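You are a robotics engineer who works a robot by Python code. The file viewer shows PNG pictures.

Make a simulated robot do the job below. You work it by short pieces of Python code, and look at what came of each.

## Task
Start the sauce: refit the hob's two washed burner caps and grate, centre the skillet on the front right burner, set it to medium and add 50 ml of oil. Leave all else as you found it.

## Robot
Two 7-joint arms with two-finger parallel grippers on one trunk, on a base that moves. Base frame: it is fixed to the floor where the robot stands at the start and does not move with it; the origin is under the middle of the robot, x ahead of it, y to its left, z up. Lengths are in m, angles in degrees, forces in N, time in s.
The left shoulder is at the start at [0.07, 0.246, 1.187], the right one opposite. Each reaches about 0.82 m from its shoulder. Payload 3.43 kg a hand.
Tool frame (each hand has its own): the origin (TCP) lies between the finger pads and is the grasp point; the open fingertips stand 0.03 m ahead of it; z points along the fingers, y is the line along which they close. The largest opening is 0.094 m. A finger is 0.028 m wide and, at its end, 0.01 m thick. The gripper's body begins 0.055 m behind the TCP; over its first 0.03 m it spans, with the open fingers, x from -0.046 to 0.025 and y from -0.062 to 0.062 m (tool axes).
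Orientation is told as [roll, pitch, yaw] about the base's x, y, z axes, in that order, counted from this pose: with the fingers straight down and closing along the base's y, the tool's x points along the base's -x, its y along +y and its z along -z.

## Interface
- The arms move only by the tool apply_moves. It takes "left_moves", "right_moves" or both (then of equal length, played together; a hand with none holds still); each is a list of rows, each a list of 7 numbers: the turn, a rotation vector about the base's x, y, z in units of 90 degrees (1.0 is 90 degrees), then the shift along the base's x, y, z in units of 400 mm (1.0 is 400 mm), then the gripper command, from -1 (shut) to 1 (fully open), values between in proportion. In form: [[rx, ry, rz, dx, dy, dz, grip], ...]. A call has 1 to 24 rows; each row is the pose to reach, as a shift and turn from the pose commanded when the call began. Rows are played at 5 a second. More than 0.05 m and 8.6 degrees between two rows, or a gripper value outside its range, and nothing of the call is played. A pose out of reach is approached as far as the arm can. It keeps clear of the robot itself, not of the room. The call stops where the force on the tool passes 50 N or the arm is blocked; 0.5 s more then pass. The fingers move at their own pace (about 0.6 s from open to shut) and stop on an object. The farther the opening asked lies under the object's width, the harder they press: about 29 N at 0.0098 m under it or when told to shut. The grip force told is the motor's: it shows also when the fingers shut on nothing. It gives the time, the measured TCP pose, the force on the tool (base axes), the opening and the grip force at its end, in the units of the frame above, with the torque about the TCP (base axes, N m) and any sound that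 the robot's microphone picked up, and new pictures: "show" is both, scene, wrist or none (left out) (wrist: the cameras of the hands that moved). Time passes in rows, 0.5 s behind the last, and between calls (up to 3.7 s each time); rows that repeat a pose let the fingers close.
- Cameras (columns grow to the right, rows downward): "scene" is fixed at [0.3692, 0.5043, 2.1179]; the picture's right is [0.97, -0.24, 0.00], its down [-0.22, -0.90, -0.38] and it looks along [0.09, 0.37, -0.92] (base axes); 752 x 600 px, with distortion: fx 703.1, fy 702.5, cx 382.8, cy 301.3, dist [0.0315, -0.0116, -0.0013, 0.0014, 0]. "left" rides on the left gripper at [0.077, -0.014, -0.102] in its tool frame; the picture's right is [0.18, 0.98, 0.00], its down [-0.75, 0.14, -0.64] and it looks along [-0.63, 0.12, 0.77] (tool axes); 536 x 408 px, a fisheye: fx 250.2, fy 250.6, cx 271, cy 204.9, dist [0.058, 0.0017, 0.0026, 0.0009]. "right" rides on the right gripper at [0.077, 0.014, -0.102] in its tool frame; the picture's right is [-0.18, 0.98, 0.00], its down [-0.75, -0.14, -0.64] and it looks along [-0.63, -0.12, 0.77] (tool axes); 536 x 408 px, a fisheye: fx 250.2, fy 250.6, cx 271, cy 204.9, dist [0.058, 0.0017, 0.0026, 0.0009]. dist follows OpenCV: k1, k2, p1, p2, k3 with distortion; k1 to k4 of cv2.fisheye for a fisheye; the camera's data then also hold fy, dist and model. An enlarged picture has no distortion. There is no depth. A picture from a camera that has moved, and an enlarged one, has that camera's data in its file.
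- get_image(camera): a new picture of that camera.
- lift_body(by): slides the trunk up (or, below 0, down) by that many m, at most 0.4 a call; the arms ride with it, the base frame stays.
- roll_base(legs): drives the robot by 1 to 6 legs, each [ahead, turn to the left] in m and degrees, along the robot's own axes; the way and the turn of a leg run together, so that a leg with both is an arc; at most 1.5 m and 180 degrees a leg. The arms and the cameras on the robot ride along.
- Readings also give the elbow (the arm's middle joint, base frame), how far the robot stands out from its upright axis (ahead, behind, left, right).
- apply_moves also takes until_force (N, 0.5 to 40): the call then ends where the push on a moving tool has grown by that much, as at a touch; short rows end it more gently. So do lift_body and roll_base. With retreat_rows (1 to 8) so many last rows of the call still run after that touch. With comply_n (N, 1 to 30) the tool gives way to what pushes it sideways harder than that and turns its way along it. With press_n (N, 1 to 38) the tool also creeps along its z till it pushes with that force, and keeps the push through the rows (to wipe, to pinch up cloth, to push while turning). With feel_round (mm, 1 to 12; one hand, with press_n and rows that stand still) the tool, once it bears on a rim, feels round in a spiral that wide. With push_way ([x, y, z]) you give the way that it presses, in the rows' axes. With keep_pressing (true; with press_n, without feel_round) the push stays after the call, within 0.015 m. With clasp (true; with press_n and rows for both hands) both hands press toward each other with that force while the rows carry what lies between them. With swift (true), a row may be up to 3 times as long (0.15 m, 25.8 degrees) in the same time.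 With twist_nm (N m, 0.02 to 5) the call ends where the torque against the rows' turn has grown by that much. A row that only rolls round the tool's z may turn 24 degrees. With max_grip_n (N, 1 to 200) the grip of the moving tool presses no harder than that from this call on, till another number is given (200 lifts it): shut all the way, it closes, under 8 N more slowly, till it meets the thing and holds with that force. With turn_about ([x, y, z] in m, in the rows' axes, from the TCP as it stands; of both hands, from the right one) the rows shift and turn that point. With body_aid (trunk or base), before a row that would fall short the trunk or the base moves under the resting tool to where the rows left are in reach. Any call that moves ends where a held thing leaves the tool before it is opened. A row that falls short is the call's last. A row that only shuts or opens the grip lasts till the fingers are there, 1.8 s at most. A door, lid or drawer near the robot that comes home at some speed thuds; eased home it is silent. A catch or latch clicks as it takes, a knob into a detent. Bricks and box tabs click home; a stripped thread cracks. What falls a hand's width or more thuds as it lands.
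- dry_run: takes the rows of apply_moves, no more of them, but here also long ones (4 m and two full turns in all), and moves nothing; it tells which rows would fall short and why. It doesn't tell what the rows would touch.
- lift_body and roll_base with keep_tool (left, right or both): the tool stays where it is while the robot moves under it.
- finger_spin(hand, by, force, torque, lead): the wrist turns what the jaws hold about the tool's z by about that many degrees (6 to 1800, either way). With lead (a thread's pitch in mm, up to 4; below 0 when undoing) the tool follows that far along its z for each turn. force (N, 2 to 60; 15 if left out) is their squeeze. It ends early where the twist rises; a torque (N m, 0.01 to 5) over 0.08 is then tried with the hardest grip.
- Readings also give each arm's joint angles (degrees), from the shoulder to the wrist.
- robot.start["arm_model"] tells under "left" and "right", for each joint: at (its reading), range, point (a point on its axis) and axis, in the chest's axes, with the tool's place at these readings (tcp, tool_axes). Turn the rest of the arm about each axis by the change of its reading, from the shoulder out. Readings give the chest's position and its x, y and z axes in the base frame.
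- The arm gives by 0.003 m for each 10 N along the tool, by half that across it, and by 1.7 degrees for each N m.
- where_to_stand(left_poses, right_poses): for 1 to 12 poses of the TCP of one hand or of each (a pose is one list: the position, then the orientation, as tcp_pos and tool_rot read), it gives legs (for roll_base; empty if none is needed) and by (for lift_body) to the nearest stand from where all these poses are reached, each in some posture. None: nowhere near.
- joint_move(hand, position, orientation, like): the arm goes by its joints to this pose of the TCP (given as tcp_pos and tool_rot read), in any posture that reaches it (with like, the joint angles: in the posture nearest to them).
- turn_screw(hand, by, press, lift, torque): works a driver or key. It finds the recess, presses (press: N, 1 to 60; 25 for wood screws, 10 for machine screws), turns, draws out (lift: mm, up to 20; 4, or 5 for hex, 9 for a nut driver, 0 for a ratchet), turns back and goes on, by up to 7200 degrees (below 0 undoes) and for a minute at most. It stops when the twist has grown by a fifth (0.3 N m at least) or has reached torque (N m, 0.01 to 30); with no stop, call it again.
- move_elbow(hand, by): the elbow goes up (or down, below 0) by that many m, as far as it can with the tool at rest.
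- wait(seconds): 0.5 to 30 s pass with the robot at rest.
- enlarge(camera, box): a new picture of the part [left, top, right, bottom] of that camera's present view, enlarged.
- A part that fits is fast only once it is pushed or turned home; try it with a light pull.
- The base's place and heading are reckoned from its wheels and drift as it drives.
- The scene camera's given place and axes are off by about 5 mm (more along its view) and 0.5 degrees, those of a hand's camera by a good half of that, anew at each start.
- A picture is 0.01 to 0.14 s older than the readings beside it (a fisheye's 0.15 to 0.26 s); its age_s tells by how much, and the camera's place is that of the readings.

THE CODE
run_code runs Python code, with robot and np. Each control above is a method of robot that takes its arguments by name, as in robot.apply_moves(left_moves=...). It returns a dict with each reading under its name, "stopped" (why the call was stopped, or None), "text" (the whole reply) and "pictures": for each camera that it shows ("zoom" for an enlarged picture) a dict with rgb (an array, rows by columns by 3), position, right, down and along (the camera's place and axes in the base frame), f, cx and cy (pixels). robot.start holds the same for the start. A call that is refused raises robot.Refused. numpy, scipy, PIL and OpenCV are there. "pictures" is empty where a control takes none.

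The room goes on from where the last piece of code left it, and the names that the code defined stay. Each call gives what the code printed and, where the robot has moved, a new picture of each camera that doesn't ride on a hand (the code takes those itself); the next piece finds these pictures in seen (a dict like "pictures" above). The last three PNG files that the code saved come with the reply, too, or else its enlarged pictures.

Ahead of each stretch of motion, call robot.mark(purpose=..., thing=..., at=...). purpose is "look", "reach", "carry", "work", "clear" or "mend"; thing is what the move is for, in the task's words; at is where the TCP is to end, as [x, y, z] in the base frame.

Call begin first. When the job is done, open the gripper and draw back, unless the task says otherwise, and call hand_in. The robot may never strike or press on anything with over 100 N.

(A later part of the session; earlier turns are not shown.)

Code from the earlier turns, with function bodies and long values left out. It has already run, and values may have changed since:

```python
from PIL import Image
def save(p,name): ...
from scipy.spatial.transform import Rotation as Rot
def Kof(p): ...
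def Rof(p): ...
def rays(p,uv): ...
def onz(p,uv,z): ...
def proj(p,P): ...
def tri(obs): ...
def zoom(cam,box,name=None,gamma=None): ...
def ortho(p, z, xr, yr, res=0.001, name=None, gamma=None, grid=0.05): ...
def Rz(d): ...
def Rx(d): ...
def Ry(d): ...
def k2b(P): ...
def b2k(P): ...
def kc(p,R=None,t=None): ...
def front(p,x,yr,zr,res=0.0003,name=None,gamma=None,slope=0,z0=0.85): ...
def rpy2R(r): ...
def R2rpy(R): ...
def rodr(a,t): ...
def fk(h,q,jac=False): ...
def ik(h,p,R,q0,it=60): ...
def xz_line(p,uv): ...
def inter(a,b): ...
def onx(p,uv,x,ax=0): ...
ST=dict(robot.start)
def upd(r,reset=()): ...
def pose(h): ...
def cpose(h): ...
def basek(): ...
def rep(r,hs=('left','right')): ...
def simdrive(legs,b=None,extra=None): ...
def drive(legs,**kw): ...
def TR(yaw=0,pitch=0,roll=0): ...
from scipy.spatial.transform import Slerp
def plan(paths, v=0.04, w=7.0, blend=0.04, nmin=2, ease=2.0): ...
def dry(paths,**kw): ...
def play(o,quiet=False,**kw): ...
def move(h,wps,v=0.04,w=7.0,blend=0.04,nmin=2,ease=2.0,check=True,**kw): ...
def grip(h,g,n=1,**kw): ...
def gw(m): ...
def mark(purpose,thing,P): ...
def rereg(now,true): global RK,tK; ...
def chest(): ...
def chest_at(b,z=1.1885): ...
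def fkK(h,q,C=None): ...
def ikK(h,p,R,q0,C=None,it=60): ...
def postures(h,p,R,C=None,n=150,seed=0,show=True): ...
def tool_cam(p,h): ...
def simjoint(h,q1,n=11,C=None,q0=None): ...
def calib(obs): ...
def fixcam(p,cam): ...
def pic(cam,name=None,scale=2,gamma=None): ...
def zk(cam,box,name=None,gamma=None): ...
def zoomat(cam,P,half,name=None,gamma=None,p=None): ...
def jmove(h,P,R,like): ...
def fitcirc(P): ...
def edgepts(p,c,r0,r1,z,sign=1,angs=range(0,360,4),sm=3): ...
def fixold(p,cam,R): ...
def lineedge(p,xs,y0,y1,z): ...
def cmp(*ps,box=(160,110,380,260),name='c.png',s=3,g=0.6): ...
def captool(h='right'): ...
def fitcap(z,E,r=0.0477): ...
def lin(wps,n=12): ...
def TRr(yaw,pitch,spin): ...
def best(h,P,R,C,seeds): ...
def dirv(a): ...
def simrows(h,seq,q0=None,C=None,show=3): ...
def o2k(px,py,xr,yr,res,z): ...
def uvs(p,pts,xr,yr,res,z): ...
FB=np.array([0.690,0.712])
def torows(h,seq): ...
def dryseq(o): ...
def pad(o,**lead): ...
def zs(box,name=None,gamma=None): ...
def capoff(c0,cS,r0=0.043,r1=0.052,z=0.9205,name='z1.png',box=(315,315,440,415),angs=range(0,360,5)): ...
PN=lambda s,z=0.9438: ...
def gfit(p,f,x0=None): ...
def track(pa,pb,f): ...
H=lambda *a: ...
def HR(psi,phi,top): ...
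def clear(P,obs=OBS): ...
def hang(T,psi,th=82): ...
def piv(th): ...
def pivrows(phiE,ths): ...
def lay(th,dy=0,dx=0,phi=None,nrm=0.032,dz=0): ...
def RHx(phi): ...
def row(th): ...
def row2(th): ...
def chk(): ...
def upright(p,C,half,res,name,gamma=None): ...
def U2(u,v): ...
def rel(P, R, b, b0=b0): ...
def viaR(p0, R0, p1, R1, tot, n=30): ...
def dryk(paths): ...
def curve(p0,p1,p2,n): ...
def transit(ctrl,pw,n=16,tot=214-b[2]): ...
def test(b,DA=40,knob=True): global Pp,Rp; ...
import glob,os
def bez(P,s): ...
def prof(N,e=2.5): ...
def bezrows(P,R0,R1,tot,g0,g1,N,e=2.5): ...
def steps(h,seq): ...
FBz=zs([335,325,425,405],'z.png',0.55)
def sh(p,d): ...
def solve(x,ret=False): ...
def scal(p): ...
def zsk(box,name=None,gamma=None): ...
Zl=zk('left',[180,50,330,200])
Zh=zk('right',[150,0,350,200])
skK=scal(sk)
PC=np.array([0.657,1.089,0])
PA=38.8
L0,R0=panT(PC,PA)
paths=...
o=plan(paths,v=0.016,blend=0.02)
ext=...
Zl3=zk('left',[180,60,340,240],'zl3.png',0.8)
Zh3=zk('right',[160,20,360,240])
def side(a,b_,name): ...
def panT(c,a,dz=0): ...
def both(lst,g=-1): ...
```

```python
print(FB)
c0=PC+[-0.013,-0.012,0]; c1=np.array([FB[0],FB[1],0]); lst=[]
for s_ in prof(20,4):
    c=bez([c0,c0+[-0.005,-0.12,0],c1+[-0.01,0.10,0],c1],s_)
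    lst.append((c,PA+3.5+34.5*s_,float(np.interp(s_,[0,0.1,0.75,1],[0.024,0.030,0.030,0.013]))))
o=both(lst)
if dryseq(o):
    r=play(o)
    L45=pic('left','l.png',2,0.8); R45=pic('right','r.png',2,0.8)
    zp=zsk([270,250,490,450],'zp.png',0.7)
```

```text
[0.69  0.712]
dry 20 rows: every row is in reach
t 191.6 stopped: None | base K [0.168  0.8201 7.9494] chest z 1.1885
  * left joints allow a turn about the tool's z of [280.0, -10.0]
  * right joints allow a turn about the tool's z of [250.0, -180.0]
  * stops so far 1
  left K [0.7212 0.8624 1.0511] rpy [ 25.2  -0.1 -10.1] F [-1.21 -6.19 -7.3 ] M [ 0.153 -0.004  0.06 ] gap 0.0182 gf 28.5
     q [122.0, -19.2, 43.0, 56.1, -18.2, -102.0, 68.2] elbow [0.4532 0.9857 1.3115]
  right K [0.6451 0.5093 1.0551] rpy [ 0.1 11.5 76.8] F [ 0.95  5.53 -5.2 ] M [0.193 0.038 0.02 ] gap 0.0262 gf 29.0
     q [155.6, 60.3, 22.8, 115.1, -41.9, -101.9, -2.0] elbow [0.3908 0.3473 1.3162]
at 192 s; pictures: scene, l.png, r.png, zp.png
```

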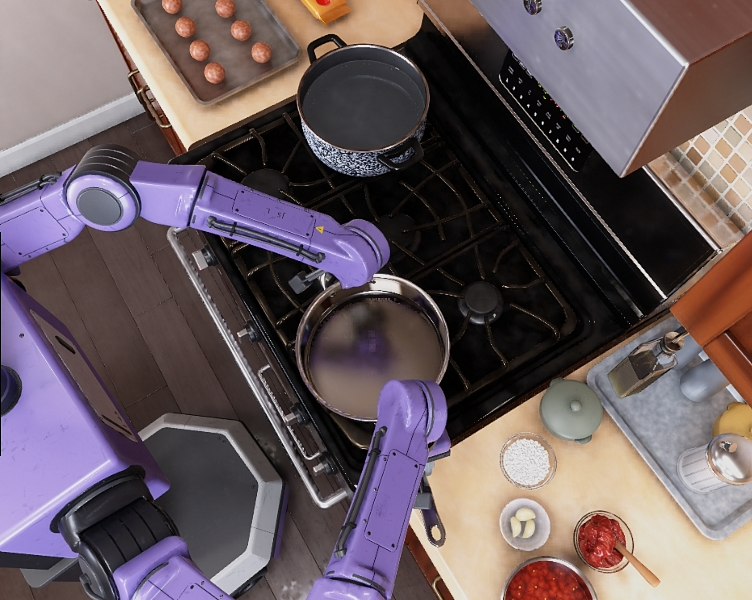

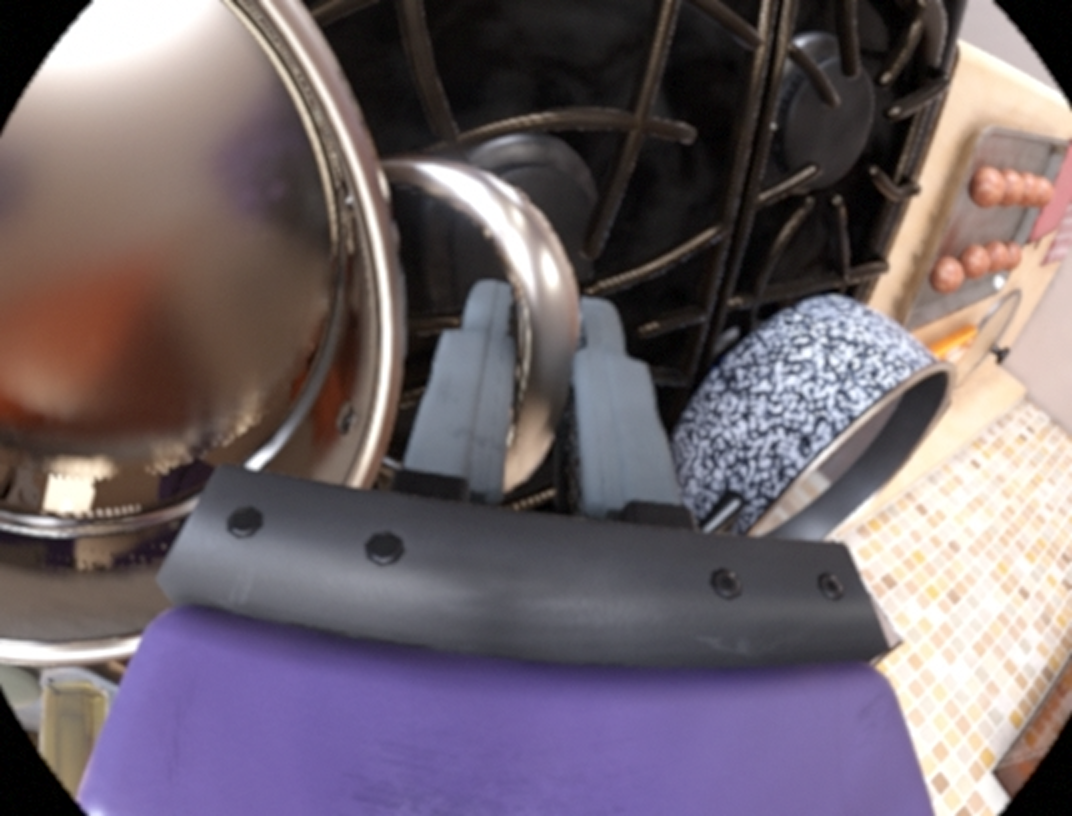

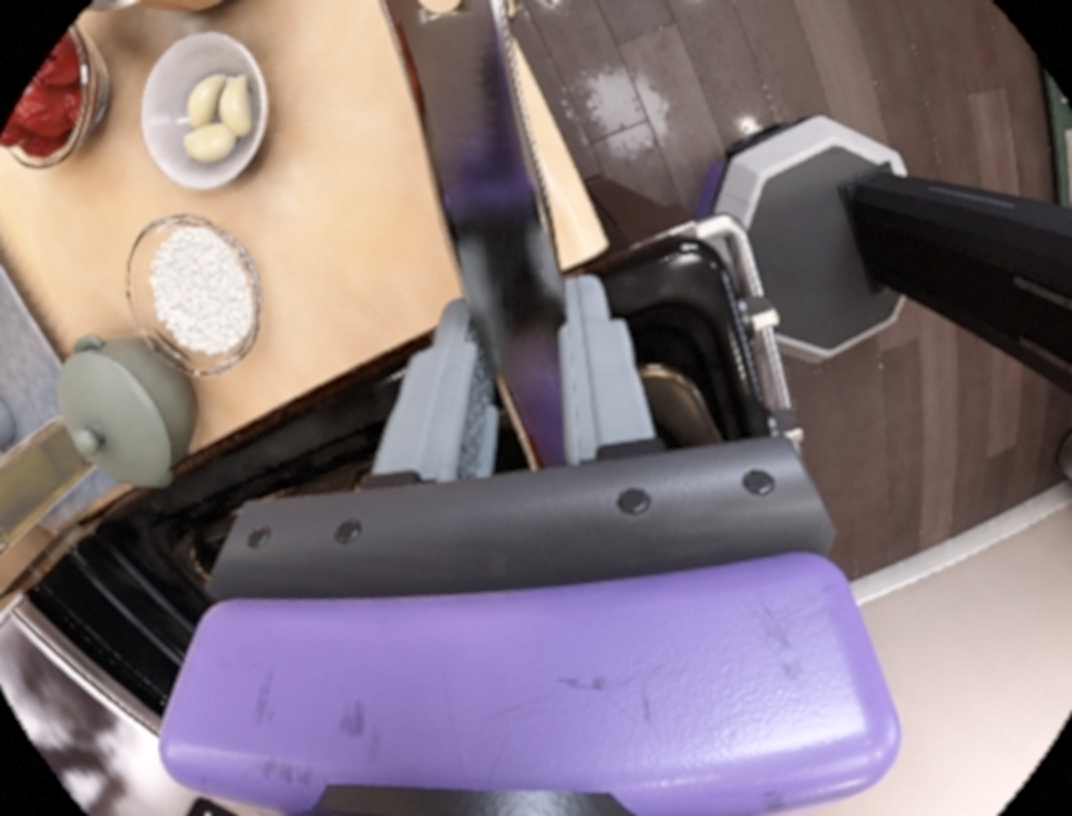

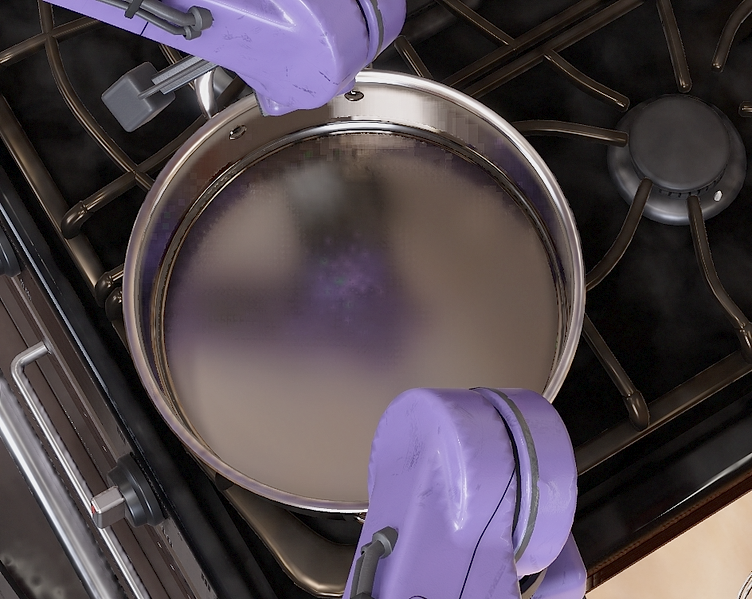

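```python
F_=scal(FBz)
e=edgepts(F_,(0.690,0.712),0.052,0.066,0.902,sign=-1); print('burner base',fitcirc(onz(F_,e,0.902)))
e=edgepts(F_,(0.690,0.712),0.043,0.052,0.921,sign=-1); print('cap',fitcirc(onz(F_,e,0.921)))
def rim(zp,zr,c=(0.69,0.712)):
    e=edgepts(zp,c,0.120,0.136,zr,sign=-1,sm=4); return fitcirc(onz(zp,e,zr))
print('rim now',rim(zp,1.026),'rim before',rim(skK,1.015,PC))
_=ortho(zp,0.962,(0.54,0.84),(0.56,0.86),0.0004,'o1.png',0.8,grid=0.02)
print(fitcirc(onz(zp,[(166,320),(200,222),(280,155),(370,134),(470,163),(540,235),(558,310),(200,432),(260,483)],0.962)))
```

```text
burner base (array([0.6931, 0.7149]), np.float64(0.05904635926912374), 0.0012995552357073573)
cap (array([0.6916, 0.713 ]), np.float64(0.047367641244026475), 0.00026354583395043693)
rim now (array([0.6884, 0.708 ]), np.float64(0.12556808037649506), 0.0008095675221375526) rim before (array([0.6565, 1.089 ]), np.float64(0.1260562930398104), 0.00015362778314632897)
(array([0.6934, 0.7059]), np.float64(0.11230509691121203), 0.0009049835357719527)
at 192 s; pictures: o1.png
```

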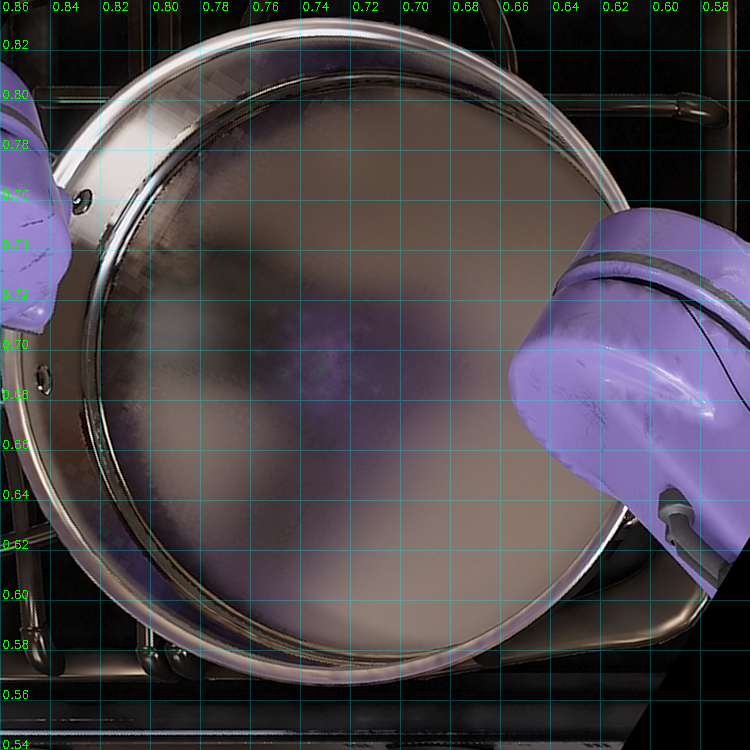

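```python
c2=c1+[0.0015,0.0045,0]
mark('carry','skillet',panT(c2,PA+38)[1][0])
r=play(both([(c1*0.4+c2*0.6,PA+38,0.013),(c2,PA+38,0.011),(c2,PA+38,0.008),(c2,PA+38,0.005),(c2,PA+38,0.002),(c2,PA+38,0.0),(c2,PA+38,-0.002)]))
zp=zsk([270,250,490,450],'zp.png',0.7); print('rim now',rim(zp,1.015))
L46=pic('left','l.png',2,0.8)
```

```text
t 193.3 stopped: None | base K [0.168  0.8201 7.9494] chest z 1.1895
  * left joints allow a turn about the tool's z of [280.0, -30.0]
  * right joints allow a turn about the tool's z of [250.0, -180.0]
  * stops so far 1
  left K [0.7229 0.8668 1.0403] rpy [ 25.3   0.4 -10.6] F [ 1.51 -5.06  0.9 ] M [ 0.289  0.324 -0.26 ] gap 0.0182 gf 28.8
     q [119.3, -17.5, 45.3, 56.5, -22.4, -102.6, 69.2] elbow [0.4638 0.998  1.3024]
  right K [0.6476 0.5141 1.045 ] rpy [-0.  11.7 76.9] F [4.54 4.61 6.1 ] M [0.046 0.113 0.05 ] gap 0.0265 gf 29.0
     q [153.3, 59.4, 23.4, 115.0, -43.5, -99.7, -2.2] elbow [0.3995 0.3523 1.3189]
rim now (array([0.688, 0.713]), np.float64(0.12534659028950157), 0.0005960036678380881)
at 193 s; pictures: scene, zp.png, l.png
```

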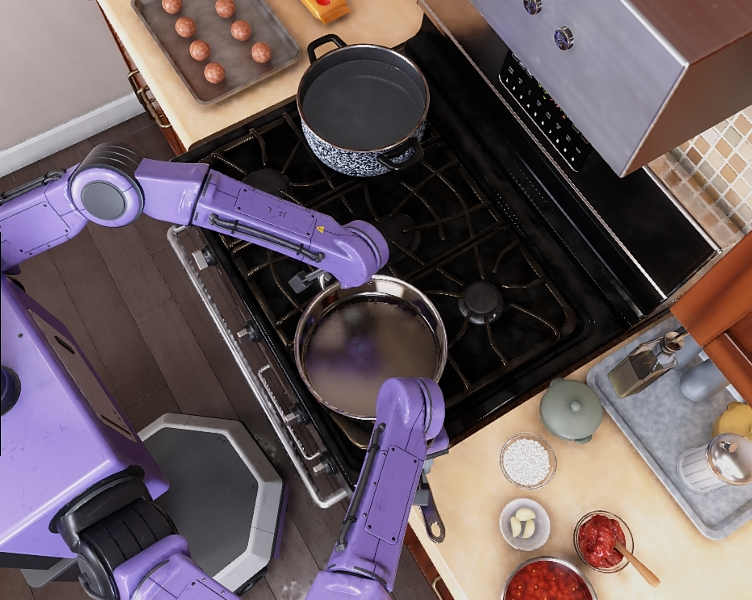

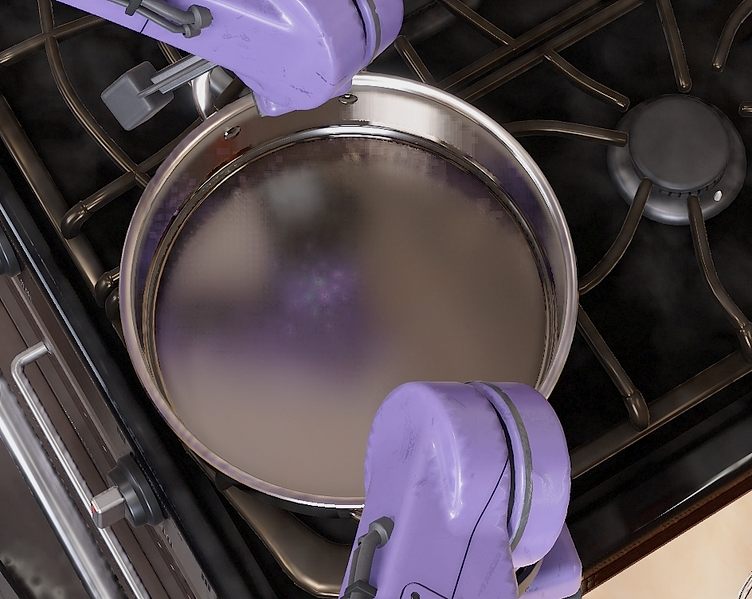

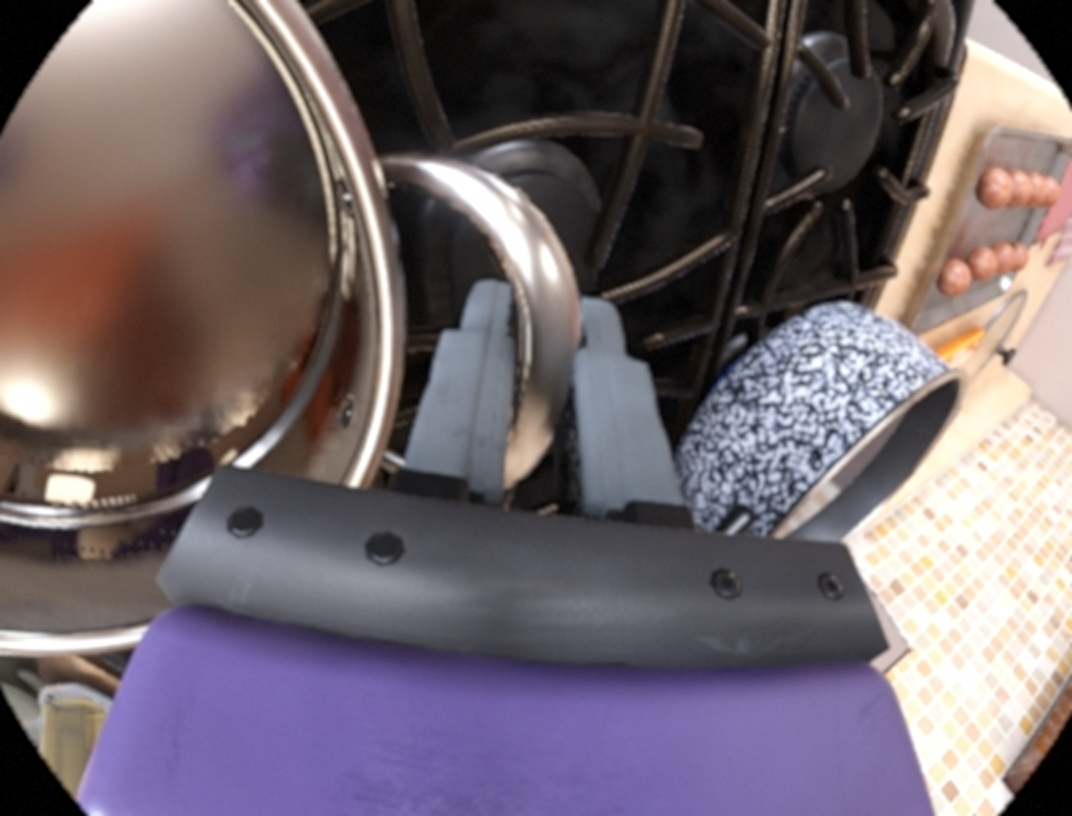

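```python
(pL,RL),(pR,RR)=panT(c2,PA+38,-0.001)
mark('clear','skillet',pR+[0,0,0.07])
gl,gr=gw(0.030),gw(0.046)
r=play({'left':[(pL,RL,gl)]*2+[(pL-RL[:,2]*0.008,RL,gl),(pL-RL[:,2]*0.025,RL,gl)]+bezrows([pL-RL[:,2]*0.025,pL+[-0.02,-0.03,0.11],(0.60,1.08,1.14)],RL,TR(-12),0,gl,gl,10,e=1.2),
        'right':[(pR,RR,gr)]*2+[(pR-RR[:,2]*d,RR,gr) for d in (0.008,0.025,0.045,0.058,0.063)]+[(pR-RR[:,2]*0.063,RR,gr)]*7})
zp=zsk([270,250,490,450],'zp.png',0.7); print('rim now',rim(zp,1.015))
L47=pic('left','l.png',2,0.8); chk()
```

```text
t 198.3 stopped: None | base K [0.168  0.8201 7.9494] chest z 1.1892
  * left joints allow a turn about the tool's z of [280.0, -180.0]
  * right joints allow a turn about the tool's z of [240.0, -210.0]
  * stops so far 1
  left K [0.6003 1.0797 1.1384] rpy [ -0.1  -0.2 -11.9] F [-0.88 -0.72 -0.3 ] M [ 0.029 -0.007 -0.01 ] gap 0.0302 gf 0.1
     q [144.3, 43.8, 48.5, 107.3, -24.9, -98.0, 57.0] elbow [0.3222 1.2704 1.3599]
  right K [0.6481 0.5281 1.1054] rpy [ 0.1 12.  76.4] F [0.28 0.76 0.  ] M [-0.01   0.002  0.02 ] gap 0.0461 gf 0.0
     q [159.0, 53.9, 24.8, 112.1, -32.2, -105.9, -1.1] elbow [0.3956 0.3697 1.3486]
rim now (array([0.6882, 0.7134]), np.float64(0.12552068274326625), 0.0002172778080594684)
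at 198 s; pictures: scene, zp.png, l.png, o12.png
```

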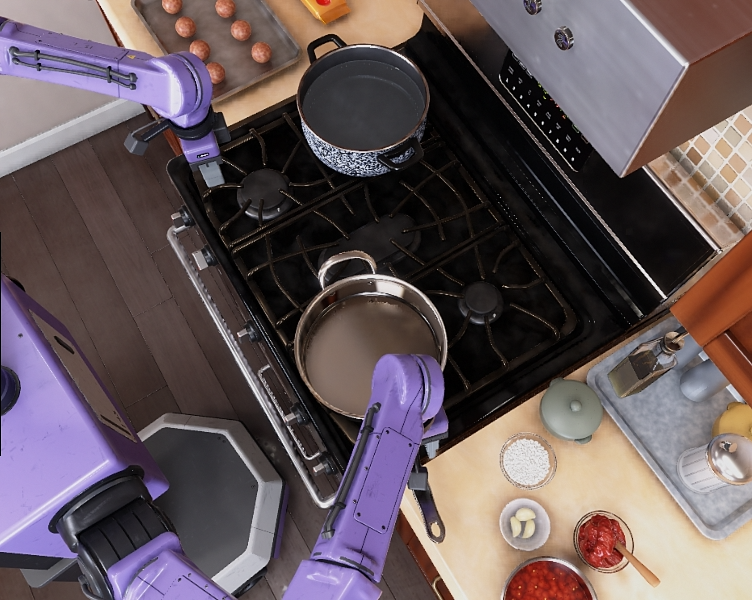

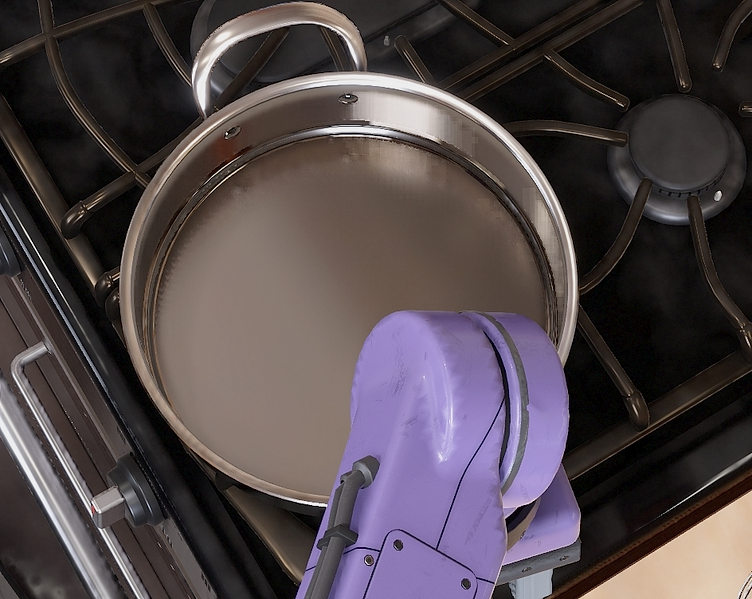

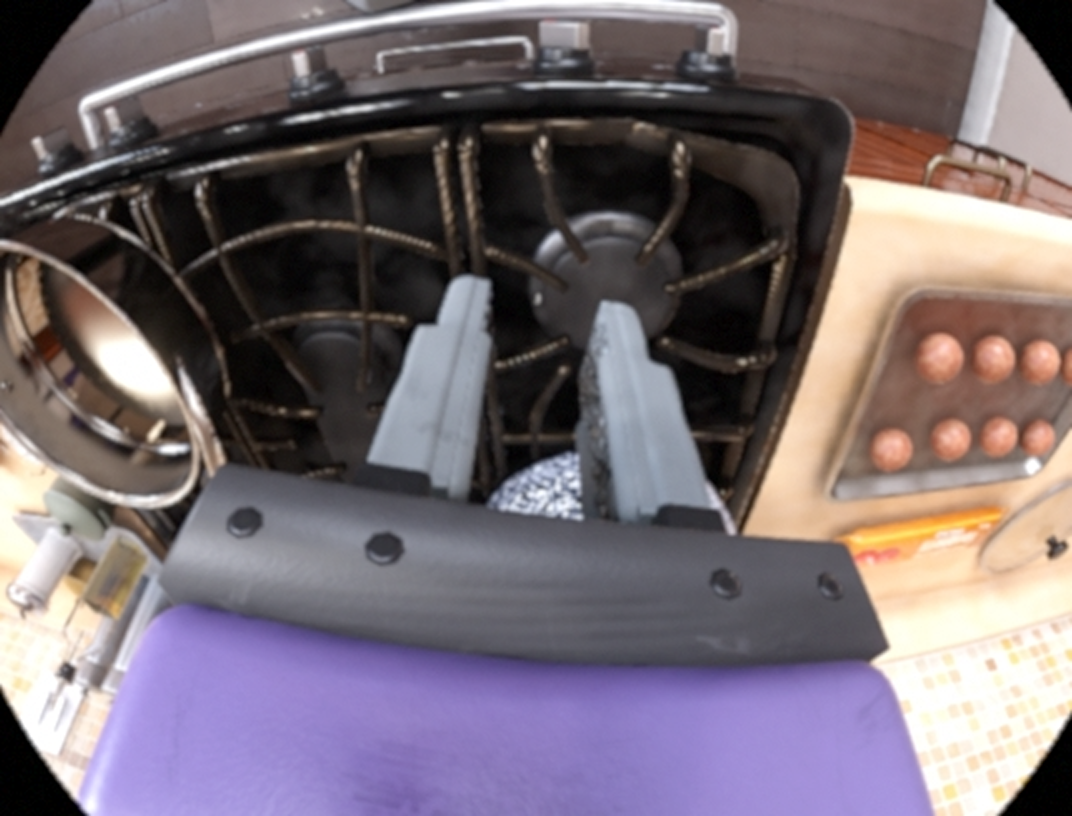

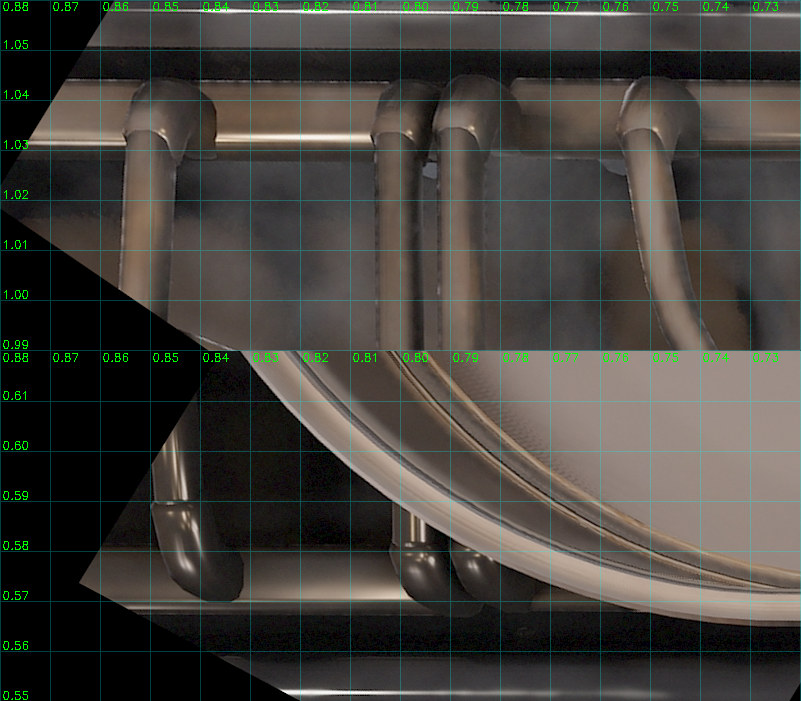

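```python
b1=basek(); KN=np.array([0.510,0.6155,0.835])
def after(legs,b):
    b=np.array(b,float)
    for d,a in legs:
        for i in range(100): b=b+[d/100*np.cos(np.radians(b[2]+a/200)),d/100*np.sin(np.radians(b[2]+a/200)),a/100]
    return b
def knobpath(p,R,g,N=20):
    Rk=HR(0,90,False)
    return bezrows([p,p+[0.0,0.02,-0.12],KN+[-0.075,0,0.0]],R,Rk,0,g,gw(0.04),N)
for legs in [[(-0.2,0)],[(-0.2,-12)],[(-0.24,-20)]]:
    b=after(legs,b1); C=chest_at(b); p,R=rel(*cpose('right'),b1,b); print(legs,b,p)
    s=knobpath(p,R,0); Rk=s[-1][1]; s+=[(KN+[-0.012,0,0],Rx(-a)@Rk,0) for a in range(0,181,20)]
    _=simrows('right',s,None,C,show=5)
    dryseq({'right':[(*rel(P,Q,b,b1),0) for P,Q,g in s]})
```

```text
[(-0.2, 0)] [-0.0301  0.7924  7.9494] [0.4491 0.4998 1.1043]
0 [0.449 0.5   1.101] q [ 160.   56.   24.  113.  -34. -105.   -1.] elbow [0.189 0.339 1.341] wrist [0.455 0.536 1.288] e 0.000
5 [0.448 0.52  1.026] q [163.  91.  20. 131. -73. -92.  17.] elbow [0.141 0.275 1.185] wrist [0.384 0.505 1.205] e 0.000
10 [0.444 0.551 0.949] q [ 155.  139.   12.  138. -127.  -73.   12.] elbow [0.037 0.356 0.982] wrist [0.324 0.507 1.069] e 0.017
15 [0.439 0.591 0.875] q [ 142.  139.    8.  130. -156.  -23.   20.] elbow [-0.01   0.351  1.001] wrist [0.293 0.491 0.963] e 0.090
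20 [0.498 0.616 0.835] q [163. 139. -29. 111. -93.  52. -83.] elbow [0.056 0.375 0.963] wrist [0.288 0.59  0.849] e 0.032
25 [0.498 0.616 0.835] q [ 163.  139.  -28.  105. -106.   48. -164.] elbow [0.057 0.374 0.963] wrist [0.295 0.564 0.822] e 0.052
29 [0.498 0.616 0.835] q [ 158.  139.   -4.  108. -156.    2. -164.] elbow [0.043 0.364 0.974] wrist [0.348 0.475 0.887] e 0.151
dry 30 rows: right hand would fall short: row 23, 24 (row 23: joint 2, 7 at its end (1 is at the shoulder); short by 0.001 m and 12.0 degrees; another posture of the arm reaches the last pose; with body_aid the robot looks for a place from which the rows are in reach)
[(-0.2, -12)] [-0.0315  0.8133 -4.0506] [0.3763 0.4274 1.1043]
0 [0.376 0.428 1.101] q [ 160.   56.   24.  113.  -34. -105.   -1.] elbow [0.089 0.324 1.341] wrist [0.39  0.462 1.287] e 0.000
5 [0.383 0.459 1.018] q [163.  85.  17. 129. -71. -84.  12.] elbow [0.037 0.273 1.213] wrist [0.323 0.449 1.198] e 0.000
10 [0.4   0.513 0.94 ] q [ 157.  118.    4.  138. -127.  -61.   23.] elbow [-0.024  0.309  1.052] wrist [0.264 0.481 1.068] e 0.000
15 [0.422 0.577 0.871] q [ 155.  139.   -7.  124. -156.  -21.   15.] elbow [-0.059  0.38   0.976] wrist [0.256 0.491 0.945] e 0.069
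20 [0.498 0.616 0.835] q [163. 139. -29. 115. -90.  36. -80.] elbow [-0.034  0.387  0.963] wrist [0.239 0.557 0.868] e 0.089
25 [0.498 0.616 0.835] q [ 163.  139.  -28.  111. -103.   33. -164.] elbow [-0.033  0.386  0.963] wrist [0.242 0.542 0.85 ] e 0.094
29 [0.498 0.616 0.835] q [ 163.  139.  -21.  104. -156.    2. -164.] elbow [-0.031  0.384  0.965] wrist [0.261 0.486 0.835] e 0.183
dry 30 rows: right hand would fall short: row 23, 24 (row 23: joint 2, 7 at its end (1 is at the shoulder); short by 0.002 m and 17.0 degrees; another posture of the arm reaches the last pose; with body_aid the robot looks for a place from which the rows are in reach)
[(-0.24, -20)] [ -0.0706   0.8286 -12.0506] [0.2795 0.3897 1.1043]
0 [0.28  0.391 1.1  ] q [ 160.   56.   24.  113.  -34. -105.   -1.] elbow [-0.02   0.327  1.34 ] wrist [0.298 0.422 1.286] e 0.000
5 [0.302 0.432 1.009] q [156.  78.  21. 127. -70. -75.   8.] elbow [-0.059  0.287  1.244] wrist [0.243 0.424 1.19 ] e 0.000
10 [0.348 0.498 0.932] q [ 122.   74.   31.  132. -143.  -36.   58.] elbow [-0.021  0.285  1.216] wrist [0.213 0.471 1.062] e 0.000
15 [0.403 0.572 0.868] q [  14.   50.  139.  114. -156.  -33.   39.] elbow [-0.028  0.354  0.999] wrist [0.267 0.512 0.969] e 0.085
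20 [0.498 0.616 0.835] q [ 12.  18. 137.  83. -95.  31. -76.] elbow [0.009 0.486 0.918] wrist [0.308 0.615 0.835] e 0.000
25 [0.498 0.616 0.835] q [  12.   17.  139.   79. -108.   30. -164.] elbow [0.01  0.492 0.916] wrist [0.311 0.609 0.821] e 0.015
29 [0.498 0.616 0.835] q [  20.   27.  139.   80. -156.    2. -164.] elbow [0.033 0.437 0.946] wrist [0.347 0.522 0.867] e 0.117
dry 30 rows: right hand would fall short: row 23, 24 (row 23: joint 2, 7 at its end (1 is at the shoulder); short by 0.002 m and 15.0 degrees; another posture of the arm reaches the last pose; with body_aid the robot looks for a place from which the rows are in reach)
at 198 s; pictures: scene
```

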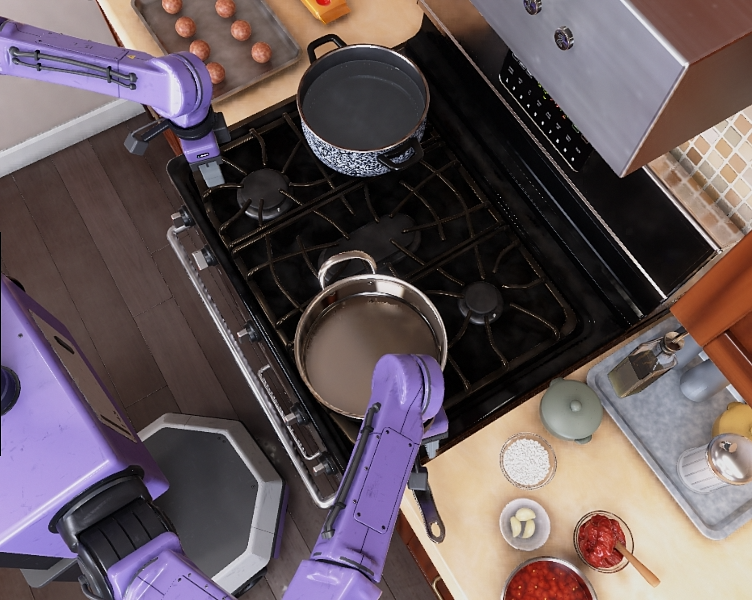

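```python
def knobpath(p,R,g,N=20,ctrl=(0.0,0.02,-0.12),pw=1.0):
    Rk=HR(0,90,False); s=bezrows([p,p+ctrl,KN+[-0.075,0,0.0]],R,Rk,0,g,gw(0.04),N)
    sl=Slerp([0,1],Rot.from_matrix([R,Rk])); u=np.clip(prof(N),0,1)**pw
    return [(x[0],sl(k).as_matrix(),x[2]) for x,k in zip(s,u)]
for legs in [[(-0.2,0)],[(-0.27,0)],[(-0.27,-12)],[(-0.33,0)]]:
  for ctrl,pw in [((0.0,0.02,-0.12),1),((0.06,0.15,-0.03),1),((0.04,0.15,-0.1),1.4)]:
    b=after(legs,b1); C=chest_at(b); p,R=rel(*cpose('right'),b1,b); print(legs,ctrl,pw)
    s=knobpath(p,R,0,14,ctrl,pw); Rk=s[-1][1]; s+=[(KN+[-0.012,0,0],Rx(-a)@Rk,0) for a in (0,60,120,140,150,160,170,180,200,220)]
    o_=simrows('right',s,None,C,show=0); print('   ',o_[14][0].round(0),o_[14][1][3],max(x[2] for x in o_[:20]),end=' ')
    r=robot.dry_run(right_moves=torows('right',[(*rel(P,Q,b,b1),0) for P,Q,g in s])); print(r['text'][:140])
```

```text
[(-0.2, 0)] (0.0, 0.02, -0.12) 1
    [163. 139. -29. 111. -93.  52. -83.] [0.0564 0.3749 0.9628] 0.1387958574728973 right hand would fall short: row 20, 21, 22, 23, 24 (row 20: joint 2, 7 at its end (1 is at the shoulder); short by 0.002 m and 11.0 degrees
[(-0.2, 0)] (0.06, 0.15, -0.03) 1
    [  80.   38.   46.  111. -156. -117.  164.] [0.3274 0.4303 1.1264] 0.1578912987584933 right hand would fall short: row 20, 21, 22, 23, 24 (row 20: joint 2, 7 at its end (1 is at the shoulder); short by 0.002 m and 11.0 degrees
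[(-0.2, 0)] (0.04, 0.15, -0.1) 1.4
    [  80.   38.   46.  111. -156. -117.  164.] [0.3274 0.4303 1.1264] 0.17330493105475728 right hand would fall short: row 20, 21, 22, 23, 24 (row 20: joint 2, 7 at its end (1 is at the shoulder); short by 0.002 m and 11.0 degrees
[(-0.27, 0)] (0.0, 0.02, -0.12) 1
    [163. 139. -22. 111. -86.  41. -82.] [-0.0105  0.3631  0.9644] 0.14481514895136152 right hand would fall short: row 20, 21, 22, 23, 24 (row 20: joint 2, 7 at its end (1 is at the shoulder); short by 0.001 m and 4.0 degrees;
[(-0.27, 0)] (0.06, 0.15, -0.03) 1
    [  84.   31.   43.   99. -156. -105.  164.] [0.275  0.4541 1.1397] 0.10981801278267132 right hand would fall short: row 20, 21, 22, 23, 24 (row 20: joint 2, 7 at its end (1 is at the shoulder); short by 0.001 m and 4.0 degrees;
[(-0.27, 0)] (0.04, 0.15, -0.1) 1.4
    [  84.   31.   43.   99. -156. -105.  164.] [0.275  0.4541 1.1397] 0.0880286947644111 right hand would fall short: row 20, 21, 22, 23, 24 (row 20: joint 2, 7 at its end (1 is at the shoulder); short by 0.001 m and 4.0 degrees;
[(-0.27, -12)] (0.0, 0.02, -0.12) 1
    [ 14.  25. 136.  84. -90.  40. -79.] [0.0298 0.4529 0.9295] 0.11076884281760022 right hand would fall short: row 20, 21, 22, 23, 24 (row 20: joint 2, 7 at its end (1 is at the shoulder); short by 0.001 m and 10.0 degrees
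[(-0.27, -12)] (0.06, 0.15, -0.03) 1
    [ 13.  24. 138.  84. -91.  39. -79.] [0.0262 0.4575 0.9266] 0.14061550078928395 right hand would fall short: row 20, 21, 22, 23, 24 (row 20: joint 2, 7 at its end (1 is at the shoulder); short by 0.001 m and 10.0 degrees
[(-0.27, -12)] (0.04, 0.15, -0.1) 1.4
    [ 13.  24. 138.  84. -91.  39. -79.] [0.0262 0.4575 0.9266] 0.13024208558626724 right hand would fall short: row 20, 21, 22, 23, 24 (row 20: joint 2, 7 at its end (1 is at the shoulder); short by 0.001 m and 10.0 degrees
[(-0.33, 0)] (0.0, 0.02, -0.12) 1
    [ 15.  29. 139.  81. -87.  47. -81.] [0.0497 0.4289 0.9408] 0.19075107185946075 right hand would fall short: row 21, 22, 23, 24 (row 21: joint 2, 7 at its end (1 is at the shoulder); short by 0.001 m and 10.0 degrees; an
[(-0.33, 0)] (0.06, 0.15, -0.03) 1
    [ 15.  29. 139.  81. -87.  47. -81.] [0.0497 0.4289 0.9408] 0.19075107185946072 right hand would fall short: row 21, 22, 23, 24 (row 21: joint 2, 7 at its end (1 is at the shoulder); short by 0.001 m and 10.0 degrees; an
[(-0.33, 0)] (0.04, 0.15, -0.1) 1.4
    [ 15.  29. 139.  81. -87.  47. -81.] [0.0497 0.4289 0.9408] 0.19075107185946066 right hand would fall short: row 21, 22, 23, 24 (row 21: joint 2, 7 at its end (1 is at the shoulder); short by 0.001 m and 10.0 degrees; an
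at 198 s; pictures: scene
```

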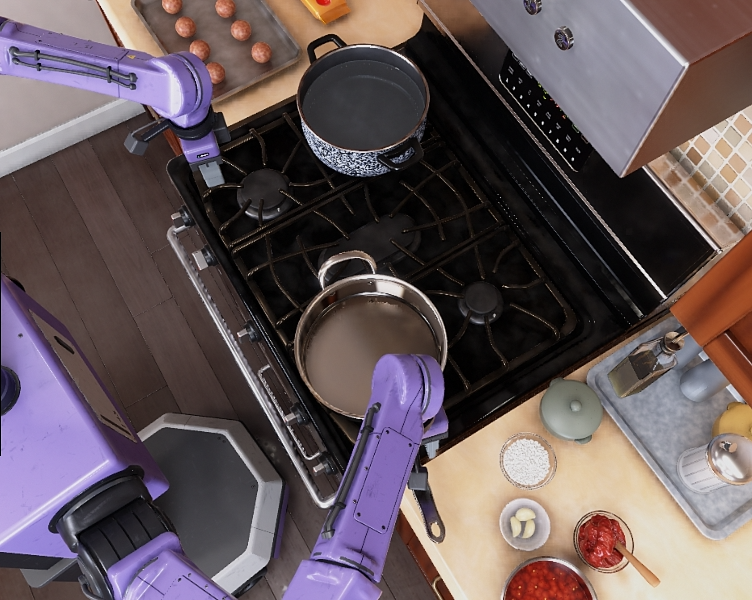

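```python
L47=pic('left'); R47=pic('right','r.png',2,0.8)
Bo=np.array([1.045,0.46,1.07])
print(proj(L47,Bo),proj(R47,Bo),L47['position'],R47['position'])
ZoL=zoomat('left',Bo,58,None,None,L47); uvL=upright(ZoL,Bo,(0.10,0.19),0.0004,'u1.png',0.9)
try:
    ZoR=zk('right',[0,230,110,380]); uvR=upright(ZoR,Bo,(0.10,0.19),0.0004,'u2.png',0.9); side('u1.png','u2.png','u.png')
except Exception as e: print(e)
```

```text
[ 39.6797 316.5531] [-10.8507 250.0195] [0.5247 1.0837 1.2341] [0.6169 0.4778 1.222 ]
at 198 s; pictures: r.png, u.png
```

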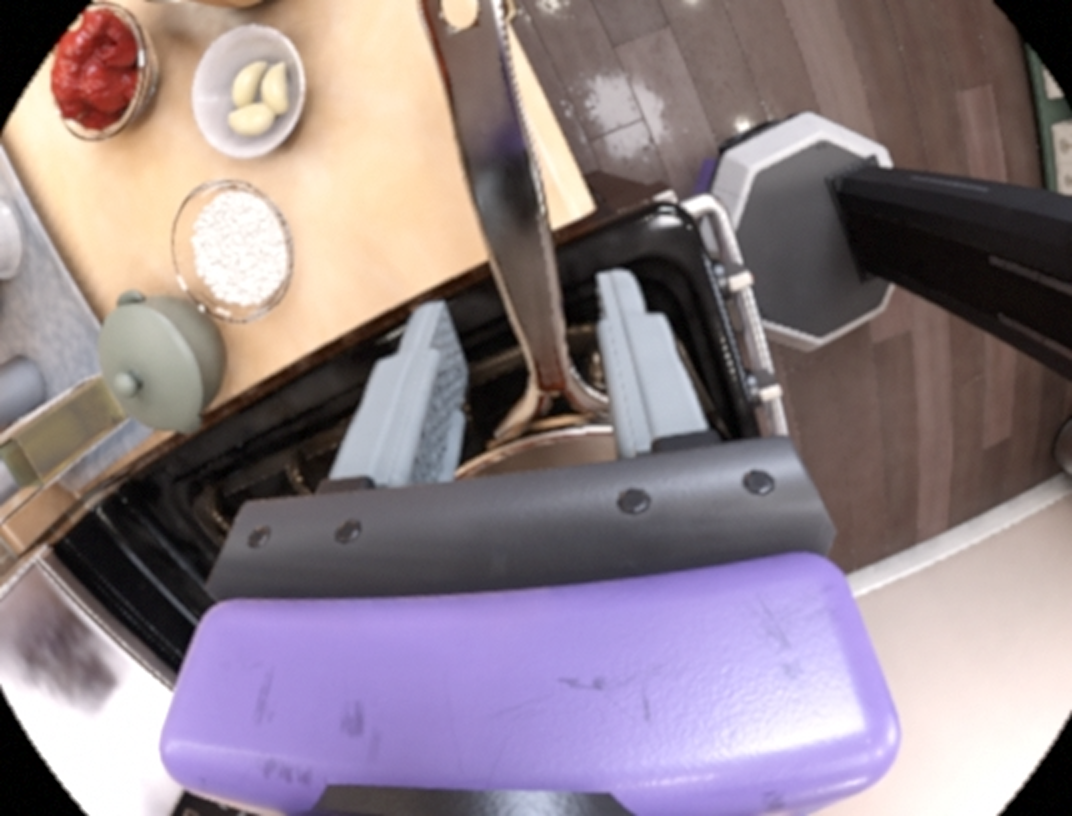

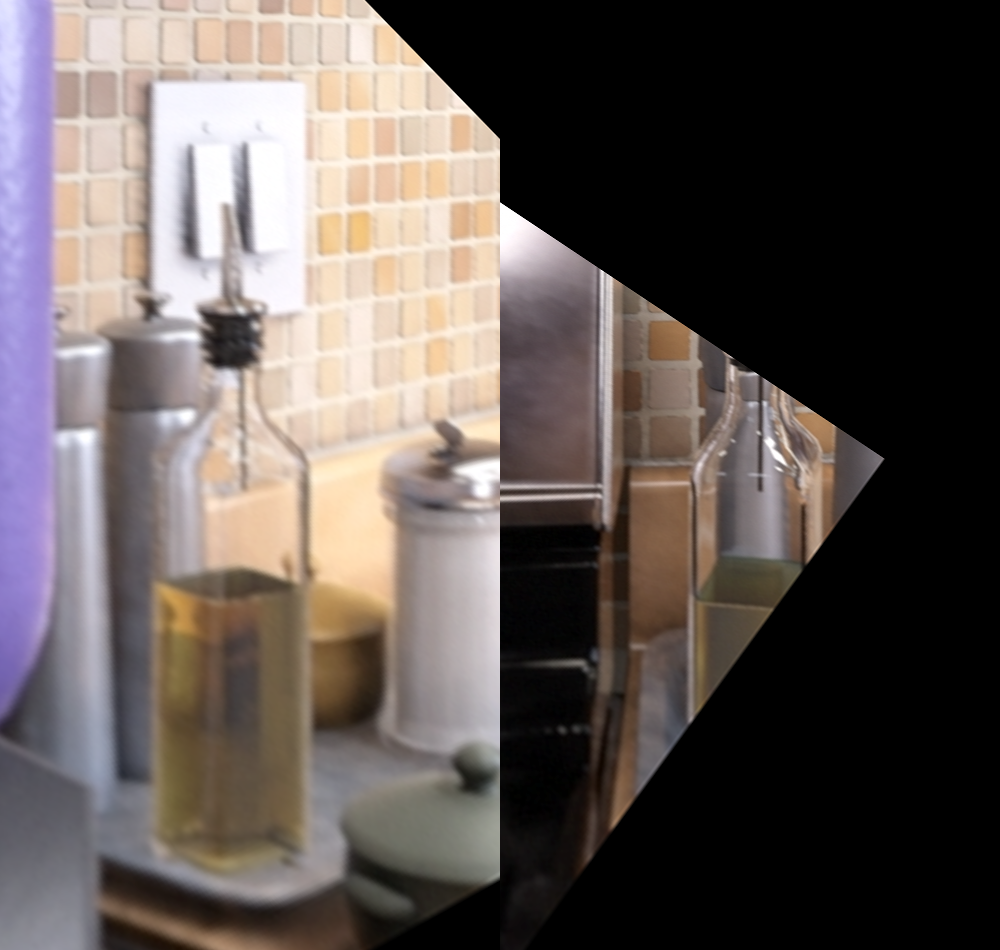

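```python
Bo=np.array([1.048,0.464,1.05])
ZoL1=zoomat('left',Bo+[0,0,0.095],17,None,None,L47); u1=upright(ZoL1,Bo+[0,0,0.095],(0.04,0.05),0.00015,'u1.png',1.2)
ZoL2=zoomat('left',Bo+[0,0,-0.07],28,None,None,L47); u2=upright(ZoL2,Bo+[0,0,-0.07],(0.05,0.075),0.000225,'u2.png',0.9); side('u1.png','u2.png','u.png')
ZoR=zk('right',[0,160,200,400],'zr.png'); u3=upright(ZoR,Bo,(0.06,0.15),0.0003,'u3.png',0.9)
ZoS=zsk([590,310,710,410])
```

```text
at 198 s; pictures: u.png, zr.png, u3.png
```

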